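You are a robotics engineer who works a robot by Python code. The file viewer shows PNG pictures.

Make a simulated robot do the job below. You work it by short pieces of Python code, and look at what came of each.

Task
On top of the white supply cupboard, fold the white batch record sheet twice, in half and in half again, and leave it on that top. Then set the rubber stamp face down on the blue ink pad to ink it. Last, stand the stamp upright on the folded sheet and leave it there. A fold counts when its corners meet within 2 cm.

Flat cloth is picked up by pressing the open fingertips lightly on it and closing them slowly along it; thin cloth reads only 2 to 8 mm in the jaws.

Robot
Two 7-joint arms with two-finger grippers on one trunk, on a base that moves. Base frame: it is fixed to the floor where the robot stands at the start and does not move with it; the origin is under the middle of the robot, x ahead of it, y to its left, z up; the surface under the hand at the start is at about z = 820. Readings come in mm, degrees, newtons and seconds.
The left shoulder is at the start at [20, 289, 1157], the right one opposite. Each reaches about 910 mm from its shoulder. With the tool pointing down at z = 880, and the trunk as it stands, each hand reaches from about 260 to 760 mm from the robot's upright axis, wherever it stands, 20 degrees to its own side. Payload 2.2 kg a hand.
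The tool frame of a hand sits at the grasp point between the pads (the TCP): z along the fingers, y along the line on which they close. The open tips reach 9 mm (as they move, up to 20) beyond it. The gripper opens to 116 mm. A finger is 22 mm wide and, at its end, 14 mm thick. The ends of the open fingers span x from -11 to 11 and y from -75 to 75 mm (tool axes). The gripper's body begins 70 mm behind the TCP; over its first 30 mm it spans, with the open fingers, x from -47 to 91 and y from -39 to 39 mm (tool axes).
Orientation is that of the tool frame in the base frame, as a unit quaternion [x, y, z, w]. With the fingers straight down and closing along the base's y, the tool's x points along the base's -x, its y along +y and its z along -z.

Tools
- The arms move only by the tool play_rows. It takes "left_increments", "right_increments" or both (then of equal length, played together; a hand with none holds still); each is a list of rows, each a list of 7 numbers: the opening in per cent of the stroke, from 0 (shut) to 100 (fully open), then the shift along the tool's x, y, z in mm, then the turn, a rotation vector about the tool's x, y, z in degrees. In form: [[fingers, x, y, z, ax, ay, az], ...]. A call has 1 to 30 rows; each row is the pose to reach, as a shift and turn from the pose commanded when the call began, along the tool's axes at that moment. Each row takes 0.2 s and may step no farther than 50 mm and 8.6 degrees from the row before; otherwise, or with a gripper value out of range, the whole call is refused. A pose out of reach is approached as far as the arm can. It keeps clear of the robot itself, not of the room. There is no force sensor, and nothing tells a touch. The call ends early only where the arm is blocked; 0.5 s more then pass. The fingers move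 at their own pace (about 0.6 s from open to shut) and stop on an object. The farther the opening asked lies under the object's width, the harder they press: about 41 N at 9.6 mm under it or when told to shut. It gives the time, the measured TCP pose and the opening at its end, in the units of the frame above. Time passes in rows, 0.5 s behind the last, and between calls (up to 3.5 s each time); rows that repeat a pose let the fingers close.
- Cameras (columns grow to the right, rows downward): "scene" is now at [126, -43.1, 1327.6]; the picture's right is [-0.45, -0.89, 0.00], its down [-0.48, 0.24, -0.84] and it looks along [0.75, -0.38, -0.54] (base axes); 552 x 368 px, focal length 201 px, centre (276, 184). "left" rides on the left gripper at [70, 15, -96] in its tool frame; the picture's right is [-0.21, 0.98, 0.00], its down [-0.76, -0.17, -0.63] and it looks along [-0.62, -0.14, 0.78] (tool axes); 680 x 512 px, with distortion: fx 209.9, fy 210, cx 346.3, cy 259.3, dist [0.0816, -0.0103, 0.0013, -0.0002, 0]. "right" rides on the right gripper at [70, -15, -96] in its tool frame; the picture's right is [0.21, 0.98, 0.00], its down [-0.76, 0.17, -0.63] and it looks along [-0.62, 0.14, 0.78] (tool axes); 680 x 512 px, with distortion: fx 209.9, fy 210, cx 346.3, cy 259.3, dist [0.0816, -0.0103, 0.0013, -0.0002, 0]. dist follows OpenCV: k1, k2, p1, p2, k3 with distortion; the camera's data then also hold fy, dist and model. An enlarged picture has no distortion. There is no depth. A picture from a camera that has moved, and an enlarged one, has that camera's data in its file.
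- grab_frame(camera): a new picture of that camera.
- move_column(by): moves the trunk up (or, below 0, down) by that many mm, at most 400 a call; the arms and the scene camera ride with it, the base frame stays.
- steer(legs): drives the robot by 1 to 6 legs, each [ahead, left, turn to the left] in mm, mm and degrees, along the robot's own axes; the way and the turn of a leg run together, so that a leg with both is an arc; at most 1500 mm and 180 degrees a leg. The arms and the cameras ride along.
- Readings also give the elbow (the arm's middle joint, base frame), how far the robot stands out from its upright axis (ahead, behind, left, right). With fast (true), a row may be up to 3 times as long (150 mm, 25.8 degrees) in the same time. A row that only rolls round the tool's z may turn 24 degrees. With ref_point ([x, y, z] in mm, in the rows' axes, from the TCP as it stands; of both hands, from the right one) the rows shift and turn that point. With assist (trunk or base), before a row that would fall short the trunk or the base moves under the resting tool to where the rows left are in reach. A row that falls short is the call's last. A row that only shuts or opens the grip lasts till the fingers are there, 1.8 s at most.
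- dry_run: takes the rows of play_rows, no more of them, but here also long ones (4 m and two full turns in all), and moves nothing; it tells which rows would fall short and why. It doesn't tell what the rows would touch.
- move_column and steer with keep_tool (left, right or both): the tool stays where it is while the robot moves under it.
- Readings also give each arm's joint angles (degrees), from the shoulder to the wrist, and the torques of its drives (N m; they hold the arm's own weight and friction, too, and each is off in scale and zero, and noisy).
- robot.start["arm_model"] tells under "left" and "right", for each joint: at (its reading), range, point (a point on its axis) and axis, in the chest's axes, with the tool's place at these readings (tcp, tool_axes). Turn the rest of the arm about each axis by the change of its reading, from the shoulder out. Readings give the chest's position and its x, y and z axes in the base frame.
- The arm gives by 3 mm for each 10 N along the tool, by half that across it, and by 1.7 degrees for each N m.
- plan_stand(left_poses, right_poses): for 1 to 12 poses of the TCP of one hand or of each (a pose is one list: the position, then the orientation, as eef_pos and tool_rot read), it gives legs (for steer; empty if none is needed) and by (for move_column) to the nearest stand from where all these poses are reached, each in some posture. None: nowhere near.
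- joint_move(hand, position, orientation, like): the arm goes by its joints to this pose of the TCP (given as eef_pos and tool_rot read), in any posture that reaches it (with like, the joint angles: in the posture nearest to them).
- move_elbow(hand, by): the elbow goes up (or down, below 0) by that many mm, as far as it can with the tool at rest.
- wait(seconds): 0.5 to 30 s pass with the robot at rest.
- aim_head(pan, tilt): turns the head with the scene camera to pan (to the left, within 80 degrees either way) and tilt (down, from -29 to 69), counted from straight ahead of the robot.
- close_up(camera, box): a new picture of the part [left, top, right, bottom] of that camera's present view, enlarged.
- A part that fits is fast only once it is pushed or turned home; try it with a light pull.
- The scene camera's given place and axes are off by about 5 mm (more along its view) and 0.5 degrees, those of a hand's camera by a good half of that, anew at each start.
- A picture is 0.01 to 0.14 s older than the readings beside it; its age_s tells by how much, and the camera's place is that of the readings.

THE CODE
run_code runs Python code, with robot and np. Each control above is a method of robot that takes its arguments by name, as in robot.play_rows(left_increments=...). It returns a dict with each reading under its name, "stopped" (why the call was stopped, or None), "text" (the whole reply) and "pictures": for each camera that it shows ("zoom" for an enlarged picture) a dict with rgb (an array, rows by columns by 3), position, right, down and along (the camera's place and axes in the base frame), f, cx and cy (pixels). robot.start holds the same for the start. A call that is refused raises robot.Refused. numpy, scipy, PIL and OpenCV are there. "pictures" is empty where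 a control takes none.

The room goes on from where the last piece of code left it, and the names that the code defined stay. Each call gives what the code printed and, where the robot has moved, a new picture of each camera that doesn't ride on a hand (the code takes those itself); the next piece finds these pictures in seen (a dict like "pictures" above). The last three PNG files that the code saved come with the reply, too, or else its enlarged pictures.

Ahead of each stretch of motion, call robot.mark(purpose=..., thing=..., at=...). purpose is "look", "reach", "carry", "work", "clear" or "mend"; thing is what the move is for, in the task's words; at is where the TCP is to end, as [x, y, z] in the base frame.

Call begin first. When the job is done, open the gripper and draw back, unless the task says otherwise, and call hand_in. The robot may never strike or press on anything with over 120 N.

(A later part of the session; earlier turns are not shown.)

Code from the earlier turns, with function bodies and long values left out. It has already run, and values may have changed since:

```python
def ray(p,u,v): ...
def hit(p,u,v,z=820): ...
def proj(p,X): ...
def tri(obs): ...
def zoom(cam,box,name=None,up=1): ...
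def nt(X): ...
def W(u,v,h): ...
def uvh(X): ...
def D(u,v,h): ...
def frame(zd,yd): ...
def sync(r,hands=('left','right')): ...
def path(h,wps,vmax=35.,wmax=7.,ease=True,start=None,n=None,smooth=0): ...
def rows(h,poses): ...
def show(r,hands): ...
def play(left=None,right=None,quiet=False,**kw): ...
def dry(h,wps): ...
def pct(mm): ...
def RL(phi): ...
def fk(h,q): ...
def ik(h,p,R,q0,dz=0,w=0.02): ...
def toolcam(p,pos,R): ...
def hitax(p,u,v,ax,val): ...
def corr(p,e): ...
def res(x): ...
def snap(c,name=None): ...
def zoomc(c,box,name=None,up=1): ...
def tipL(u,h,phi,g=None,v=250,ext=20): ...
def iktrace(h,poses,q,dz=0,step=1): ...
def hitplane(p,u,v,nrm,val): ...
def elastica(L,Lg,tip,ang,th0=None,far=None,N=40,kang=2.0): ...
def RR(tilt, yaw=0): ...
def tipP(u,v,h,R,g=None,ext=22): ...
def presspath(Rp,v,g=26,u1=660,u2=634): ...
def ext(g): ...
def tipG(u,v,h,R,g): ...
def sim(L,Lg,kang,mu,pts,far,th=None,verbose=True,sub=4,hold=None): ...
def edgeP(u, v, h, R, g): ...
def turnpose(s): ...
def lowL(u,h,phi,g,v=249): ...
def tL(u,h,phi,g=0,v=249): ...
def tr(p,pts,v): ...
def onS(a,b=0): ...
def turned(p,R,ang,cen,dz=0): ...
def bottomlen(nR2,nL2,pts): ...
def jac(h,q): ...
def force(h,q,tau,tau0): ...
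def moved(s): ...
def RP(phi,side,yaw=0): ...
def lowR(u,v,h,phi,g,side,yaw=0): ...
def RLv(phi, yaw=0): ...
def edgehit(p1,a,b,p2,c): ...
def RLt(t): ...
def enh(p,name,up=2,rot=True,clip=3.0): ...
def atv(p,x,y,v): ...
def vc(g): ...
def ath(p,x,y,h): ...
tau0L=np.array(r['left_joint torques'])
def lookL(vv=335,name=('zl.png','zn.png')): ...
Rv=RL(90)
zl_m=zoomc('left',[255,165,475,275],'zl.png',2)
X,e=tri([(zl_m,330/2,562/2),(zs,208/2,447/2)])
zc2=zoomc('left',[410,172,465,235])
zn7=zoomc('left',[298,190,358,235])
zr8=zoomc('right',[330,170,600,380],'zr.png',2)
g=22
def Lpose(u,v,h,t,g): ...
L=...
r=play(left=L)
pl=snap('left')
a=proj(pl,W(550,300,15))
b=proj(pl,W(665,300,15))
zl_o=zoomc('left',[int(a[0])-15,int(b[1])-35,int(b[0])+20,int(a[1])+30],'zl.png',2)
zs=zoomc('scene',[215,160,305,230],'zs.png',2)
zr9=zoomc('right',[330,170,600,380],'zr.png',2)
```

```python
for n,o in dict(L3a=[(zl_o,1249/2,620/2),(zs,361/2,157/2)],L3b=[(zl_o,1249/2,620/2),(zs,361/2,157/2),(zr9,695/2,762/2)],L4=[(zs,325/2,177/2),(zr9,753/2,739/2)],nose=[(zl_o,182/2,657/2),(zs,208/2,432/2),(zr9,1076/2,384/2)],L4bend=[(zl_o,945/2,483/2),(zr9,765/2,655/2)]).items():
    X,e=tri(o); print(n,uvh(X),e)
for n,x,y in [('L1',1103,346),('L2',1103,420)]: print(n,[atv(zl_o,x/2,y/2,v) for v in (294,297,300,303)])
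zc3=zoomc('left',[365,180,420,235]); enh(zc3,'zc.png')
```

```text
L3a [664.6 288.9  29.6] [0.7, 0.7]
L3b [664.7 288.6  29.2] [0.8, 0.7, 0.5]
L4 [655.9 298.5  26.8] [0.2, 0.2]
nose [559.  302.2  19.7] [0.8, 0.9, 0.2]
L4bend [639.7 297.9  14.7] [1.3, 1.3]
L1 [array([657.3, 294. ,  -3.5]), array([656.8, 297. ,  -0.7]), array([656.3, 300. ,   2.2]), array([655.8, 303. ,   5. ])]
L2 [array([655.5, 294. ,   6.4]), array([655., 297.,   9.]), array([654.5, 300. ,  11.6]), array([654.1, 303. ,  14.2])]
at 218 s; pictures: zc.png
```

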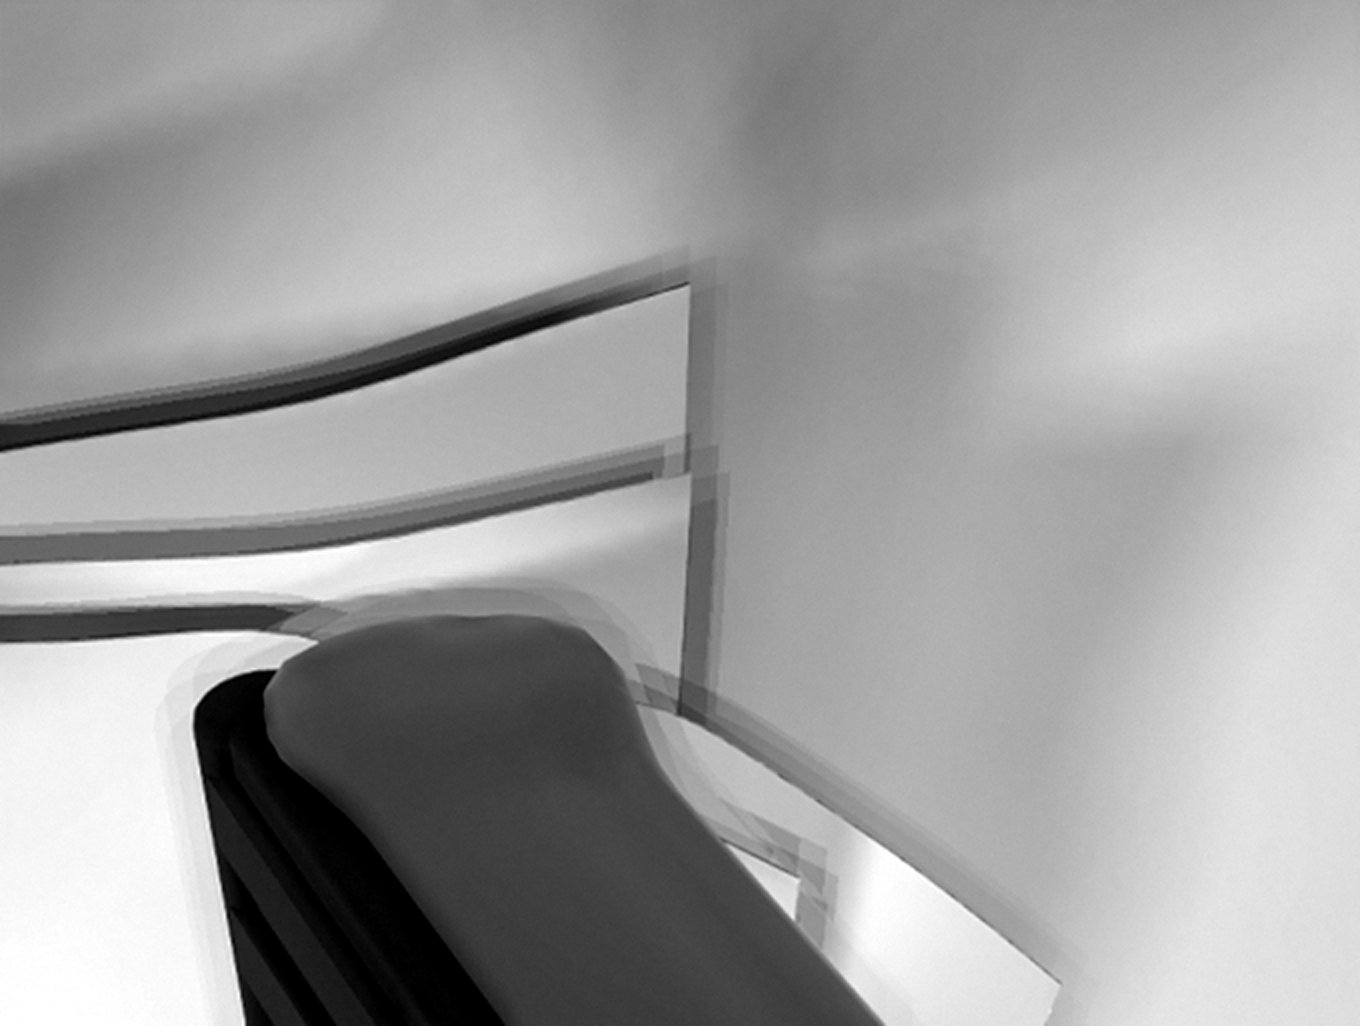

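```python
for n,o in dict(dip=[(zs,415/2,502/2),(zr9,735/2,256/2)],bump=[(zs,490/2,509/2),(zr9,640/2,238/2)],r30=[(zs,590/2,535/2),(zr9,480/2,186/2)],right=[(zs,692/2,550/2),(zr9,301/2,151/2)],
                ridge=[(zr9,154/2,641/2),(zr8,165/2,657/2)]).items():
    if n=='ridge': continue
    X,e=tri(o); print(n,uvh(X),e)
zsn=zoomc('scene',[226,194,280,216]); enh(zsn,'zs.png')
zrn=zoomc('right',[370,175,560,275]); enh(zrn,'zr.png')
```

```text
dip [556.1 242.2   3.9] [0.4, 0.4]
bump [552.6 218.3  12.6] [0.0, 0.0]
r30 [549.4 188.6  12.7] [0.1, 0.1]
right [550.6 159.6  11.6] [0.1, 0.1]
at 218 s; pictures: zs.png, zr.png
```

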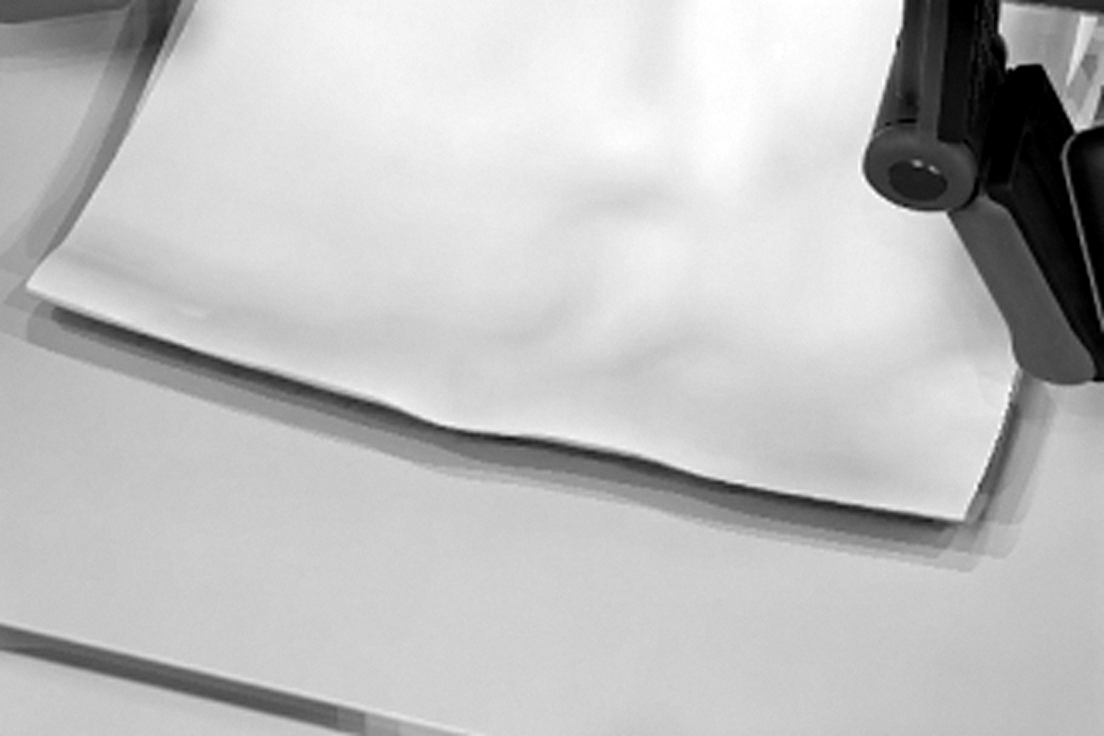

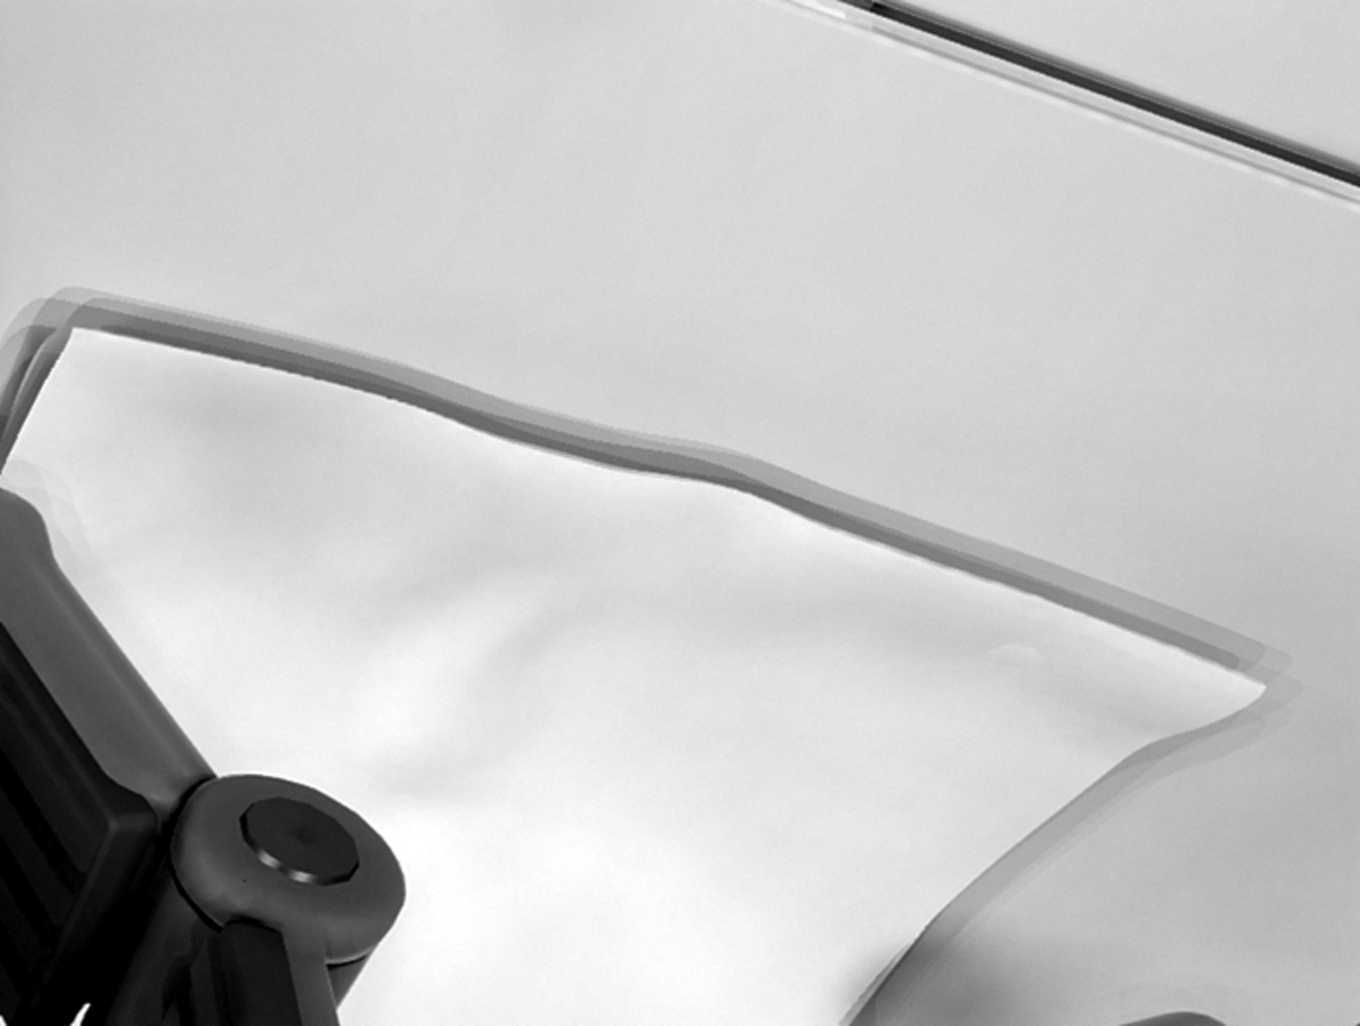

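```python
S=[(27,289),(130,330),(250,372),(380,405),(445,427),(540,438),(640,460),(720,481),(850,506),(965,519)]
Rp=np.array([(73,329),(250,363),(400,403),(500,440),(630,469),(745,491),(830,528),(1000,585),(1150,640),(1267,686)],float)
xs=np.arange(60,1280,6.); ys=np.interp(xs,Rp[:,0],Rp[:,1])
def tri2(o):
    A=np.zeros((3,3));b=np.zeros(3);rs=[]
    for p,u,v in o:
        oo,d=ray(p,u,v);M=np.eye(3)-np.outer(d,d);A+=M;b+=M@oo;rs.append((oo,M))
    X=np.linalg.solve(A,b); return X,np.linalg.norm(rs[0][1]@(X-rs[0][0]))
for s in S:
    res=[tri2([(zsn,s[0]/2,s[1]/2),(zrn,x/2,y/2)]) for x,y in zip(xs,ys)]
    i=int(np.argmin([e for _,e in res])); print(s,xs[i],uvh(res[i][0]),round(res[i][1],2))
pr=snap('right','r.png')
zd=zoomc('right',[400,70,640,230],'zd.png',2)
zsd=zoomc('scene',[184,196,274,246],'zs.png',2)
```

```text
(27, 289) 1254.0 [560.1 304.   16.7] 0.02
(130, 330) 1116.0 [559.2 288.5  11.9] 0.07
(250, 372) 954.0 [558.9 270.5   6.2] 0.05
(380, 405) 816.0 [555.7 249.2   8.3] 0.1
(445, 427) 732.0 [554.8 239.2   6.3] 0.05
(540, 438) 624.0 [554.  224.2   8.9] 0.02
(640, 460) 492.0 [554.4 209.4   6.8] 0.07
(720, 481) 396.0 [552.4 196.8   7.9] 0.06
(850, 506) 228.0 [551.4 177.2   8.4] 0.05
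(965, 519) 78.0 [550.7 160.1  11. ] 0.09
at 218 s; pictures: r.png, zd.png, zs.png
```

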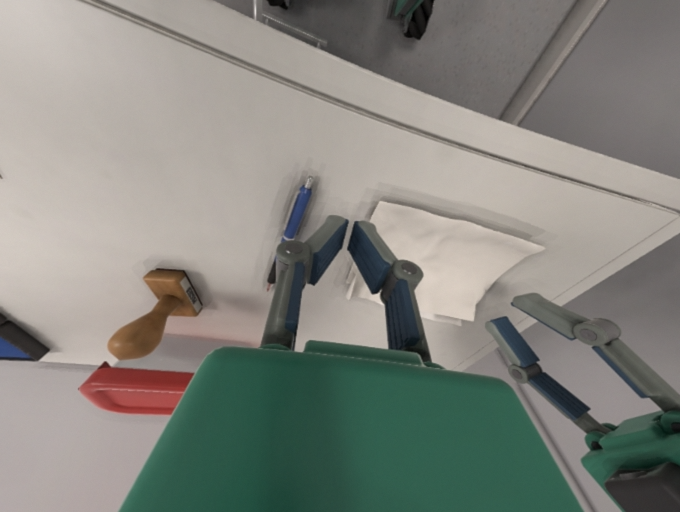

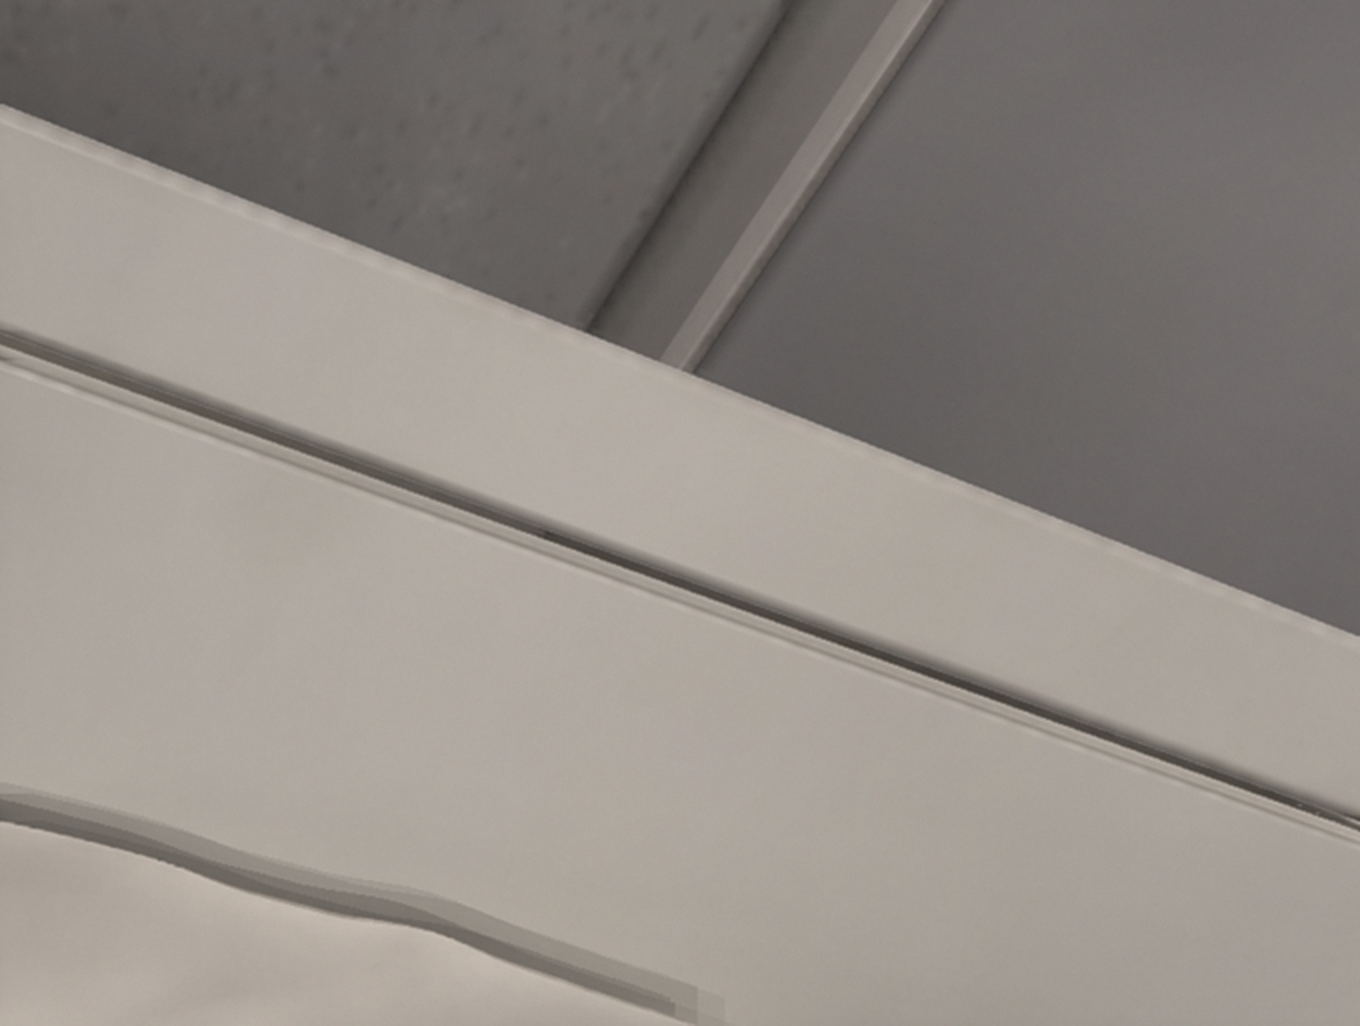

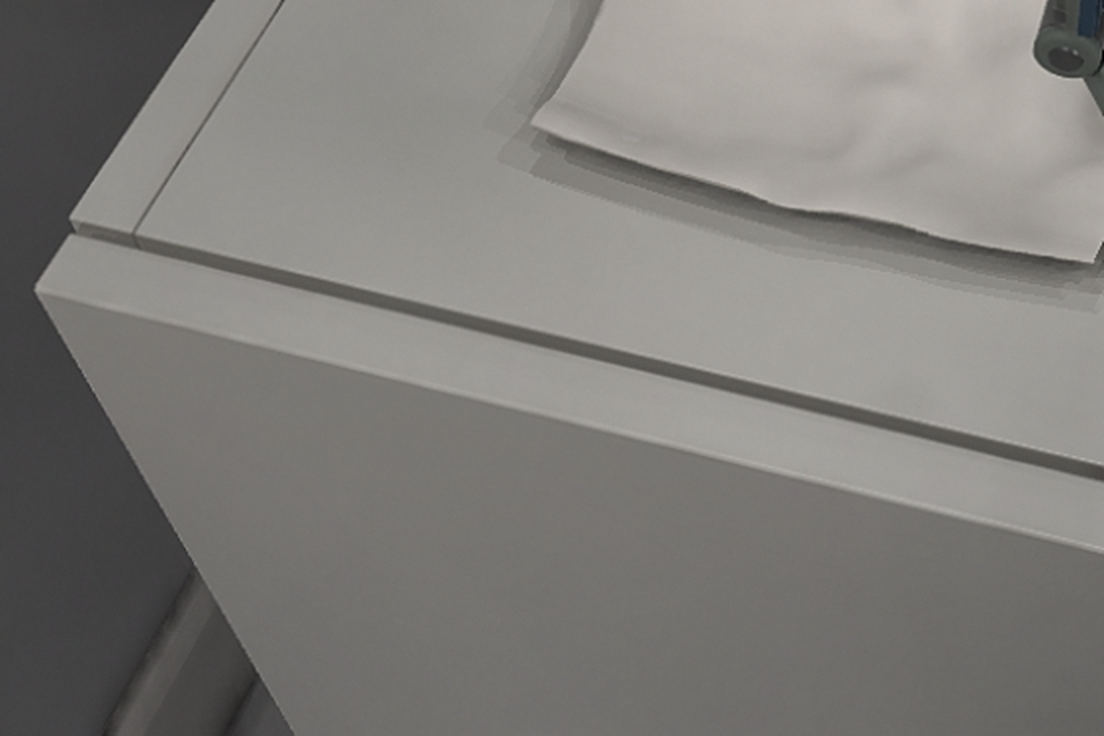

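```python
for n,a,b,cs in [('door',(0,106/2),(680,638/2),[(36,289),(500,403),(1104,551)]),('top',(0,358/2),(680,838/2),[(137,234),(600,344),(1104,464)])]:
    for c in cs: print(n,edgehit(zd,a,b,zsd,(c[0]/2,c[1]/2)),ath(zsd,c[0]/2,c[1]/2,3 if n=='top' else 0))
for h in (-2,0,2): print('door from right cam',h,[ath(zd,x/2,y/2,h) for x,y in [(0,104),(680,370),(1360,636)]])
print('top from right cam',[ath(zd,x/2,y/2,3) for x,y in [(0,358),(680,598),(1360,838)]])
pl=snap('left','l.png')
zld=zoomc('left',[60,40,280,280],'zl.png',2)
```

```text
door [501.9 412.4  -1.2] [501.2 411.6   0. ]
door [493.5 290.7  -1.3] [492.8 290.2   0. ]
door [483.4 144.3  -1.3] [482.8 144.2   0. ]
top [519.9 393.9   1.6] [519.1 393.1   3. ]
top [511.6 272.    1.7] [510.9 271.5   3. ]
top [503.3 148.3   1.6] [502.5 148.1   3. ]
door from right cam -2 [array([483.7, 151.2,  -2. ]), array([489.3, 232.8,  -2. ]), array([496.3, 334.2,  -2. ])]
door from right cam 0 [array([483.8, 150.9,   0. ]), array([489.3, 231.5,   0. ]), array([496.2, 331.7,   0. ])]
door from right cam 2 [array([483.8, 150.5,   2. ]), array([489.3, 230.1,   2. ]), array([496.1, 329.2,   2. ])]
top from right cam [array([503.8, 158. ,   3. ]), array([509.7, 245.4,   3. ]), array([517.1, 353.9,   3. ])]
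at 218 s; pictures: l.png, zl.png
```

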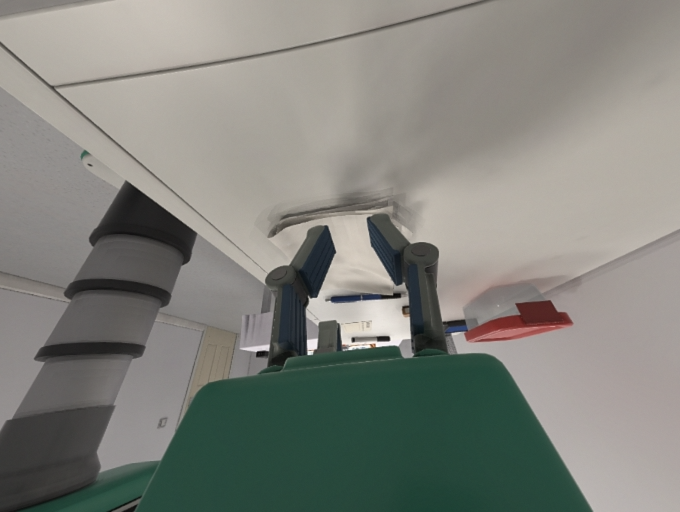

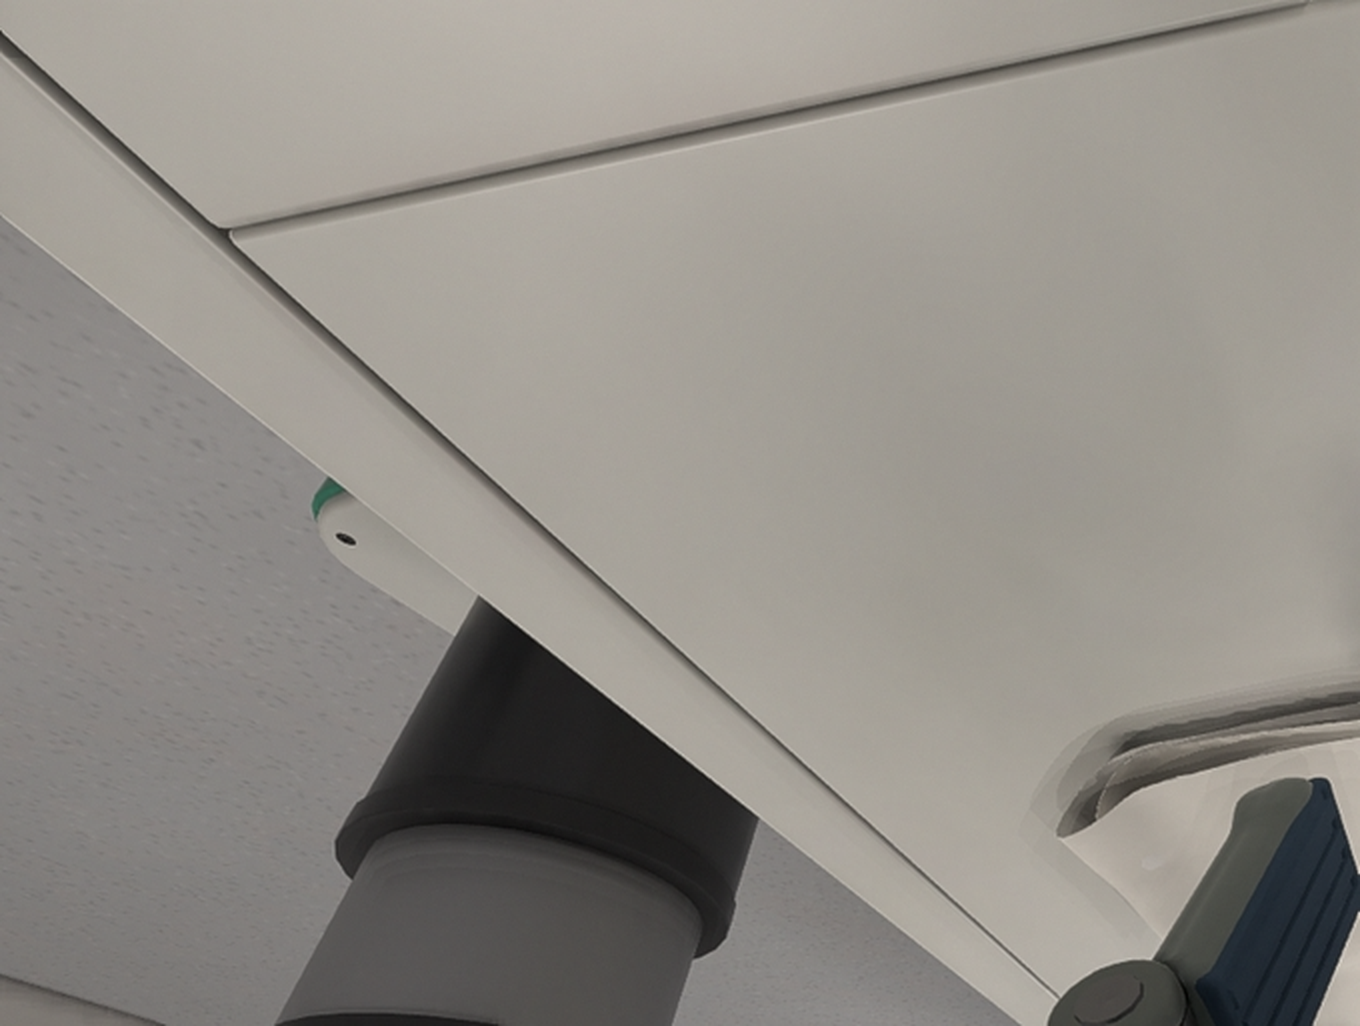

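```python
g=34
L=path('left',[Lpose(604,308,40,12,28),tipG(587,293,34,RLt(2),g),tipG(585.8,292,25,Rv,g)],vmax=20,smooth=1)
L+=[tipG(585.8,292,h,Rv,g) for h in (18,11,6,3.6)]
L+=path('left',[tipG(501.3,292,3.6,Rv,g)],vmax=16,start=L[-1])
print(len(L),robot.dry_run(left_increments=rows('left',L))['text'])
robot.mark(purpose='mend',thing='batch record sheet (bend the raised end of the crease back over the front edge)',at=[float(x) for x in L[-1][0]])
r=play(left=L)
print('FL',force('left',np.array(r['left_joint angles']),r['left_joint torques'],tau0L))
zl_p=zoomc('left',[280,150,520,290],'zl.png',2)
zs=zoomc('scene',[205,175,295,240],'zs.png',2)
zr10=zoomc('right',[330,90,600,300],'zr.png',2)
```

```text
16 every row is in reach
left uvh [502.2 289.8  25.9] err [ 0.9 -2.2  1.9] rot err 0.6 gap 38.1 elbow nt [ 380.6  475.1 1340. ] q [122.6, 12.0, 26.4, 117.7, -74.6, -29.2, -16.7] tau [19.29, -0.54, 0.74, -0.21, 0.18, -0.14, -0.33]
chest [129.9, 27.7, 1169.0] stopped None
FL [ 0.4 -2.7  9.3]
at 221 s; pictures: scene, zl.png, zs.png, zr.png
```

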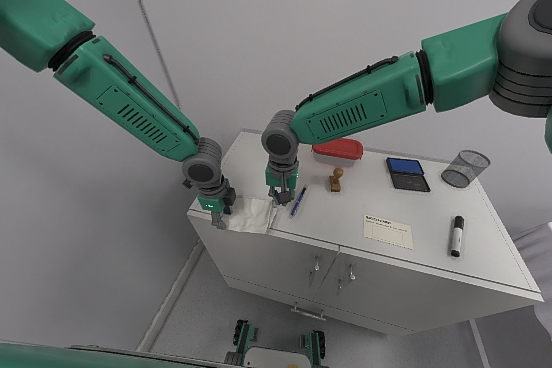

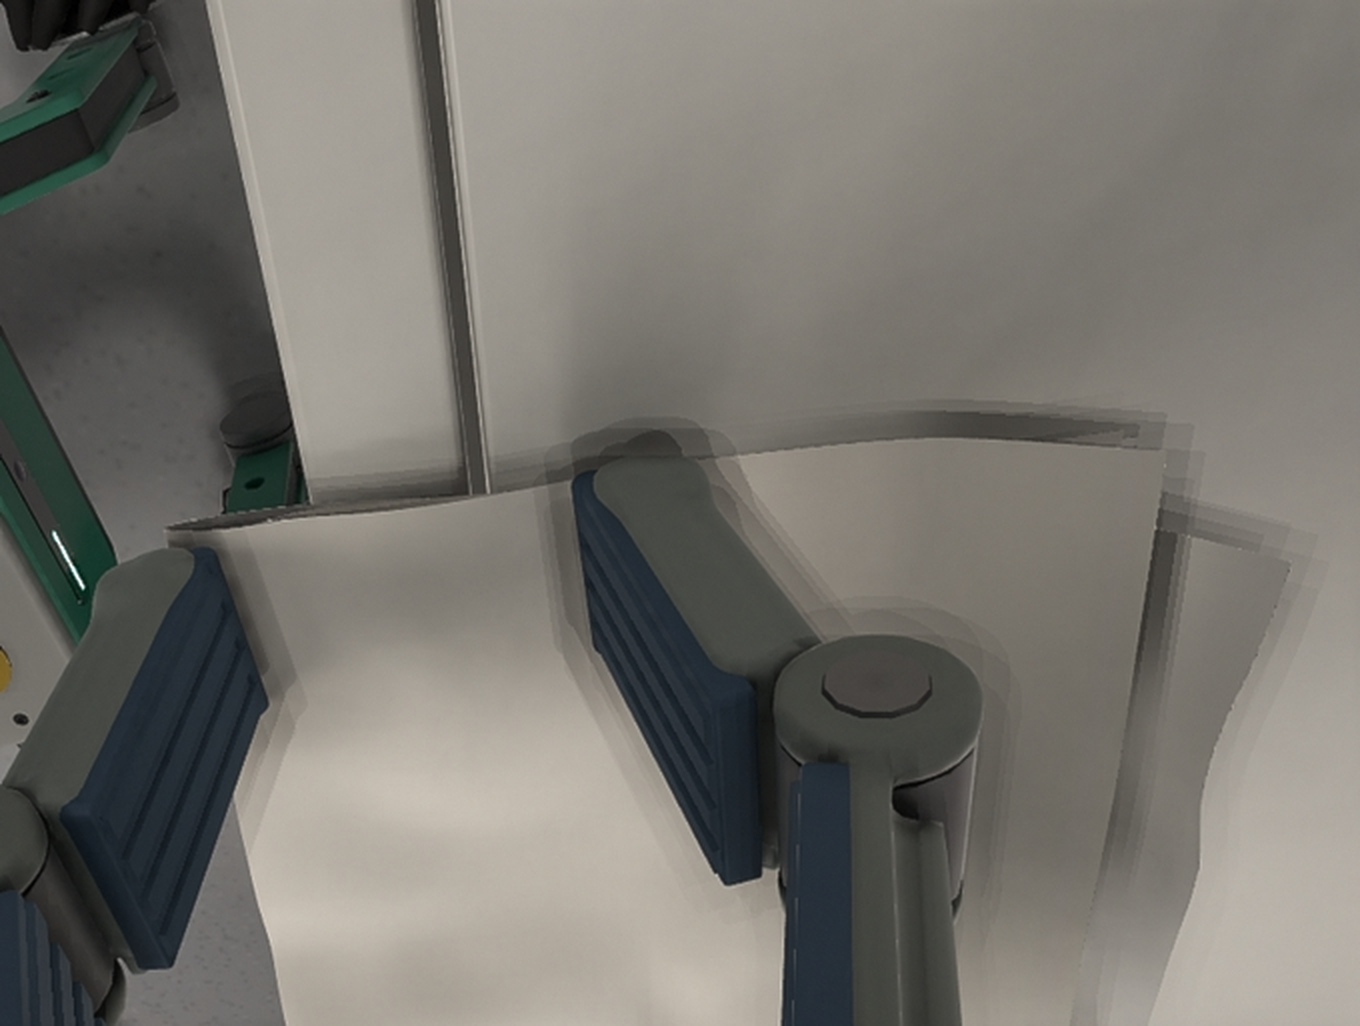

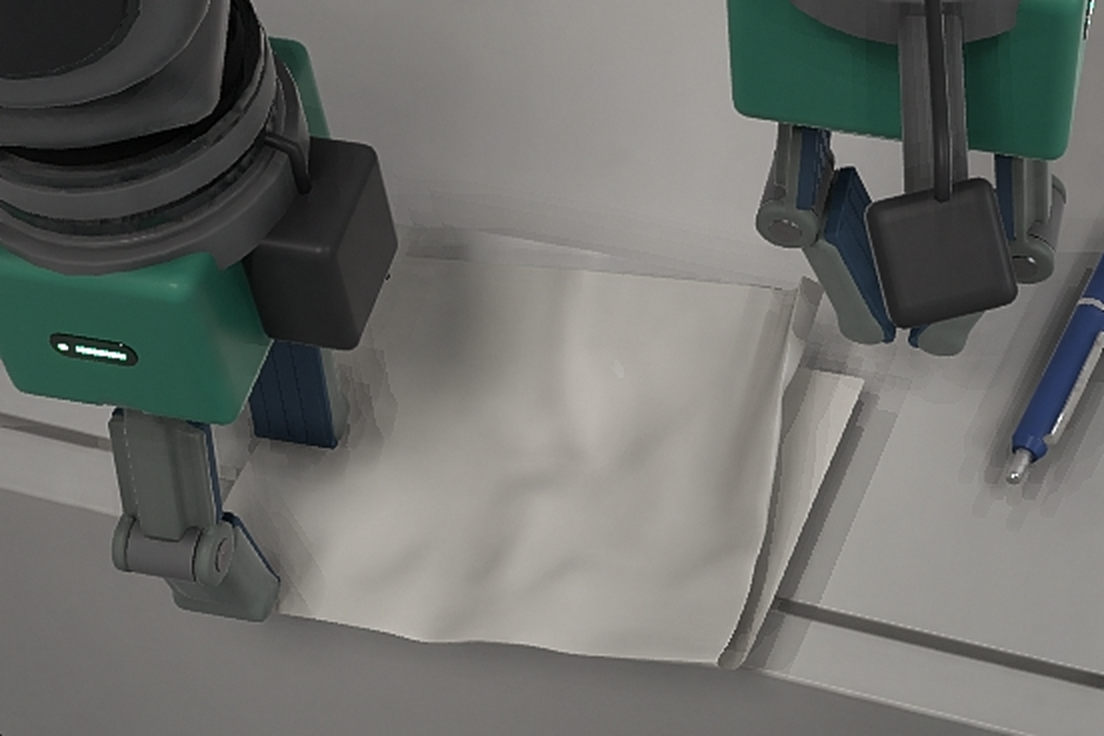

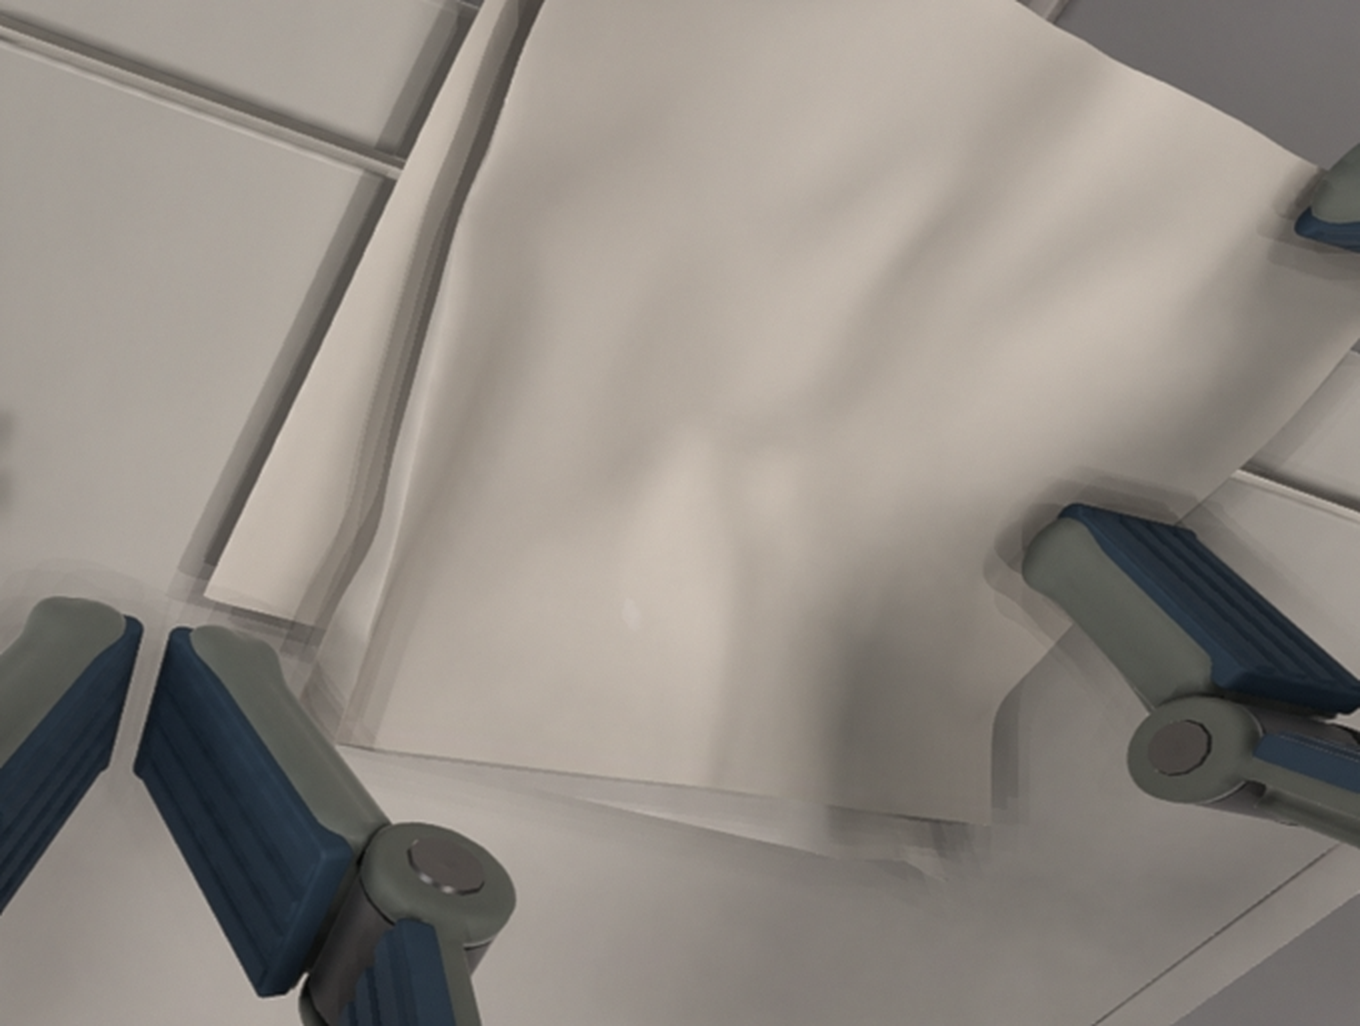

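```python
p1=tipG(498.3,292,4.0,Rv,g)
piv_t=np.array([0,19+4,ext(g)-4]); piv=p1[0]+Rv.apply(piv_t)
def rock(a): R=RL(90-a); return (piv-R.apply(piv_t),R,g)
for a in (0,20,26):
    p=rock(a); print(a,uvh(p[0]+p[1].apply([0,-20,ext(g)-1.5])))
L=[p1]+[rock(a) for a in (4,10,16,20,23)]
print(robot.dry_run(left_increments=rows('left',L))['text'])
r=play(left=L)
print('FL',force('left',np.array(r['left_joint angles']),r['left_joint torques'],tau0L))
zl_q=zoomc('left',[280,160,420,250],'zl.png',2)
zs=zoomc('scene',[205,175,295,240],'zs.png',2)
```

```text
0 [478.3 292.    5.5]
20 [481.7 292.   -9.1]
26 [483.7 292.  -13.1]
every row is in reach
left uvh [491.8 290.3  14.2] err [-1.9 -1.7  0.1] rot err 0.6 gap 38.1 elbow nt [ 387.   496.7 1309.9] q [117.6, 15.4, 28.4, 131.9, -138.8, -44.7, 41.6] tau [19.8, -0.25, 1.9, 0.77, -0.3, -0.34, -0.3]
chest [128.8, 29.0, 1167.9] stopped None
FL [-0.2 -2.2  1.4]
at 223 s; pictures: scene, zl.png, zs.png
```

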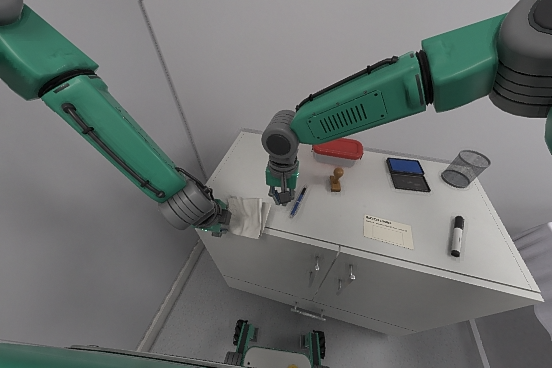

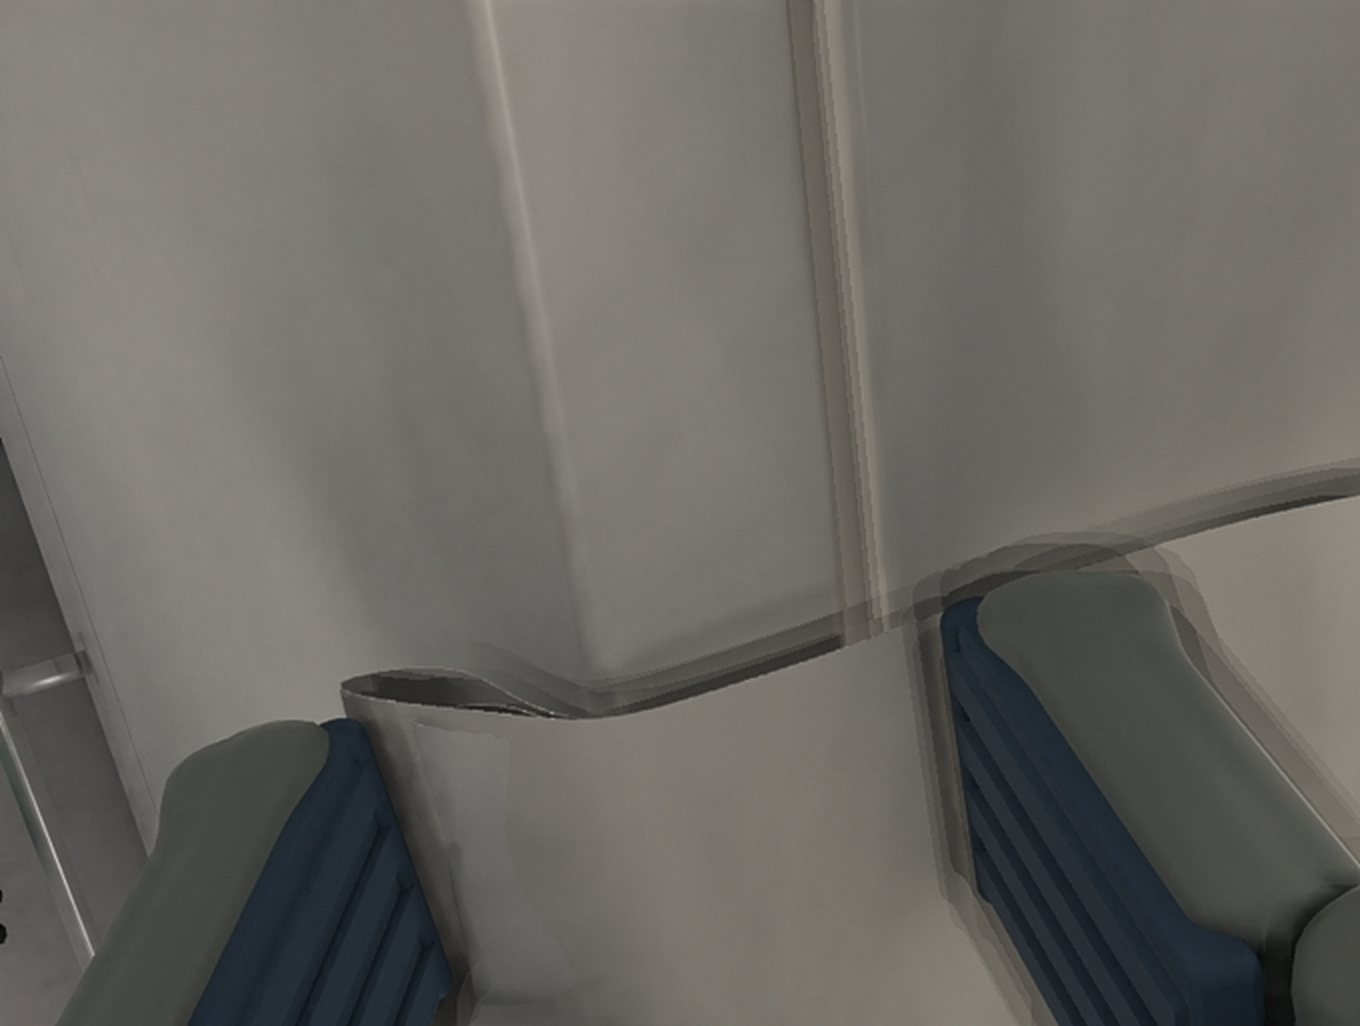

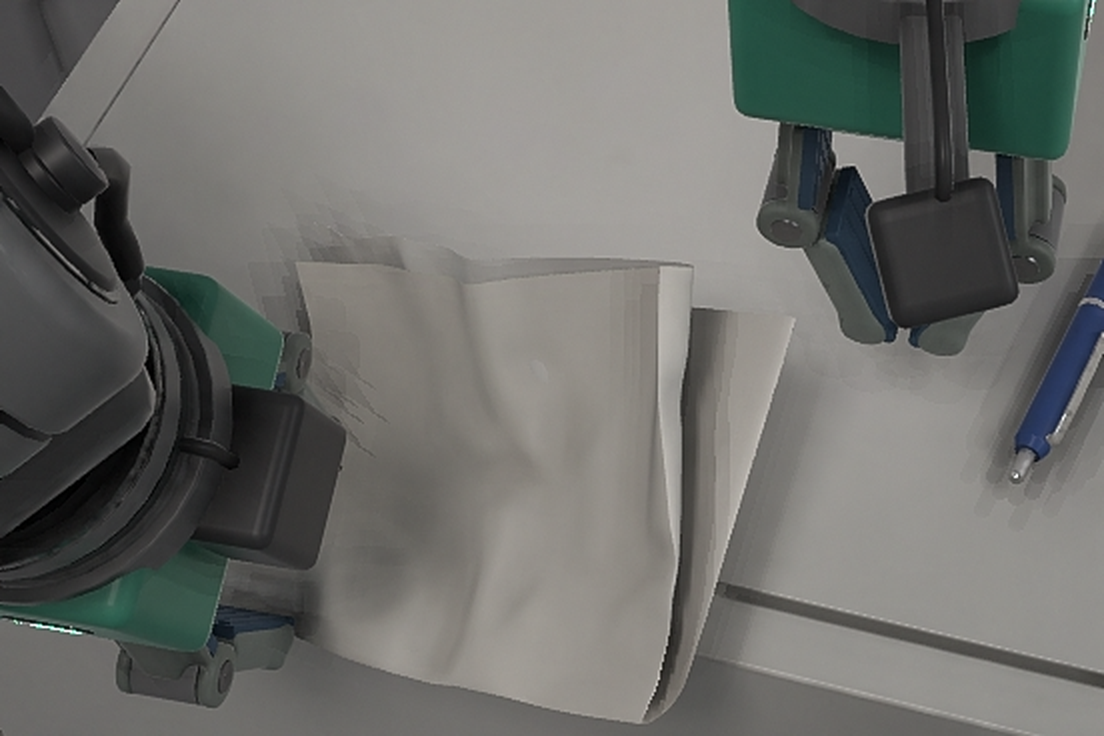

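```python
for x,y in [(343,688),(420,706),(500,714),(600,716),(720,682),(850,645),(940,612),(1360,495),(420,670),(480,680),(540,708)]: print((x,y),[atv(zl_q,x/2,y/2,v) for v in (302,305)])
print('door edge',ath(zl_q,590/2,660/2,-1.3),'top edge',ath(zl_q,885/2,620/2,1.7))
```

```text
(343, 688) [array([482.5, 302. , -14.6]), array([481.8, 305. ,  -8.7])]
(420, 706) [array([486.1, 302. ,  -8.4]), array([485.1, 305. ,  -2.9])]
(500, 714) [array([489.9, 302. ,  -3.6]), array([488.8, 305. ,   1.7])]
(600, 716) [array([494.9, 302. ,   1.2]), array([493.6, 305. ,   6.3])]
(720, 682) [array([502.4, 302. ,   2.9]), array([500.7, 305. ,   7.9])]
(850, 645) [array([510.5, 302. ,   4.6]), array([508.4, 305. ,   9.5])]
(940, 612) [array([516.6, 302. ,   5. ]), array([514.2, 305. ,  10. ])]
(1360, 495) [array([542.9, 302. ,  11.1]), array([539.3, 305. ,  15.7])]
(420, 670) [array([487.5, 302. , -13. ]), array([486.6, 305. ,  -7.2])]
(480, 680) [array([490.3, 302. ,  -8.7]), array([489.2, 305. ,  -3.1])]
(540, 708) [array([492.2, 302. ,  -2.4]), array([491. , 305. ,   2.8])]
door edge [495.8 304.4  -1.3] top edge [514.3 300.9   1.7]
at 223 s; pictures: none, as the robot has not moved
```

```python
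L=[rock(a) for a in (19,13,7,2)]+[tipG(501,292,3.9,Rv,g)]
L+=path('left',[tipG(590,292,3.9,Rv,g)],vmax=18,start=L[-1])
L+=[tipG(590,292,9,Rv,g),tipG(590,292,20,Rv,g),tipG(592,296,33,RLt(2),g),Lpose(596,314,40,9,g),Lpose(600,322,38,16,g),Lpose(602,326,34,22,g)]
print(len(L),robot.dry_run(left_increments=rows('left',L))['text'])
r=play(left=L)
pl=snap('left'); a=proj(pl,W(555,300,15)); b=proj(pl,W(675,300,15)); print(a,b)
zl_r=zoomc('left',[int(a[0])-15,int(b[1])-40,int(b[0])+15,int(a[1])+30],'zl.png',2)
zs=zoomc('scene',[215,160,305,230],'zs.png',2)
zr11=zoomc('right',[330,170,600,380],'zr.png',2)
```

```text
18 every row is in reach
left uvh [600.8 320.4  54.8] err [-1.2 -3.  -2.2] rot err 0.2 gap 38.1 elbow nt [ 339.8  602.2 1261.2] q [111.3, 35.0, 41.6, 98.6, -51.1, -39.3, -60.0] tau [24.91, -0.53, 4.62, -3.4, 0.2, 0.23, -0.17]
chest [130.9, 27.9, 1170.2] stopped None
[291.9 232.3] [452.9 201. ]
at 227 s; pictures: scene, zl.png, zs.png, zr.png
```

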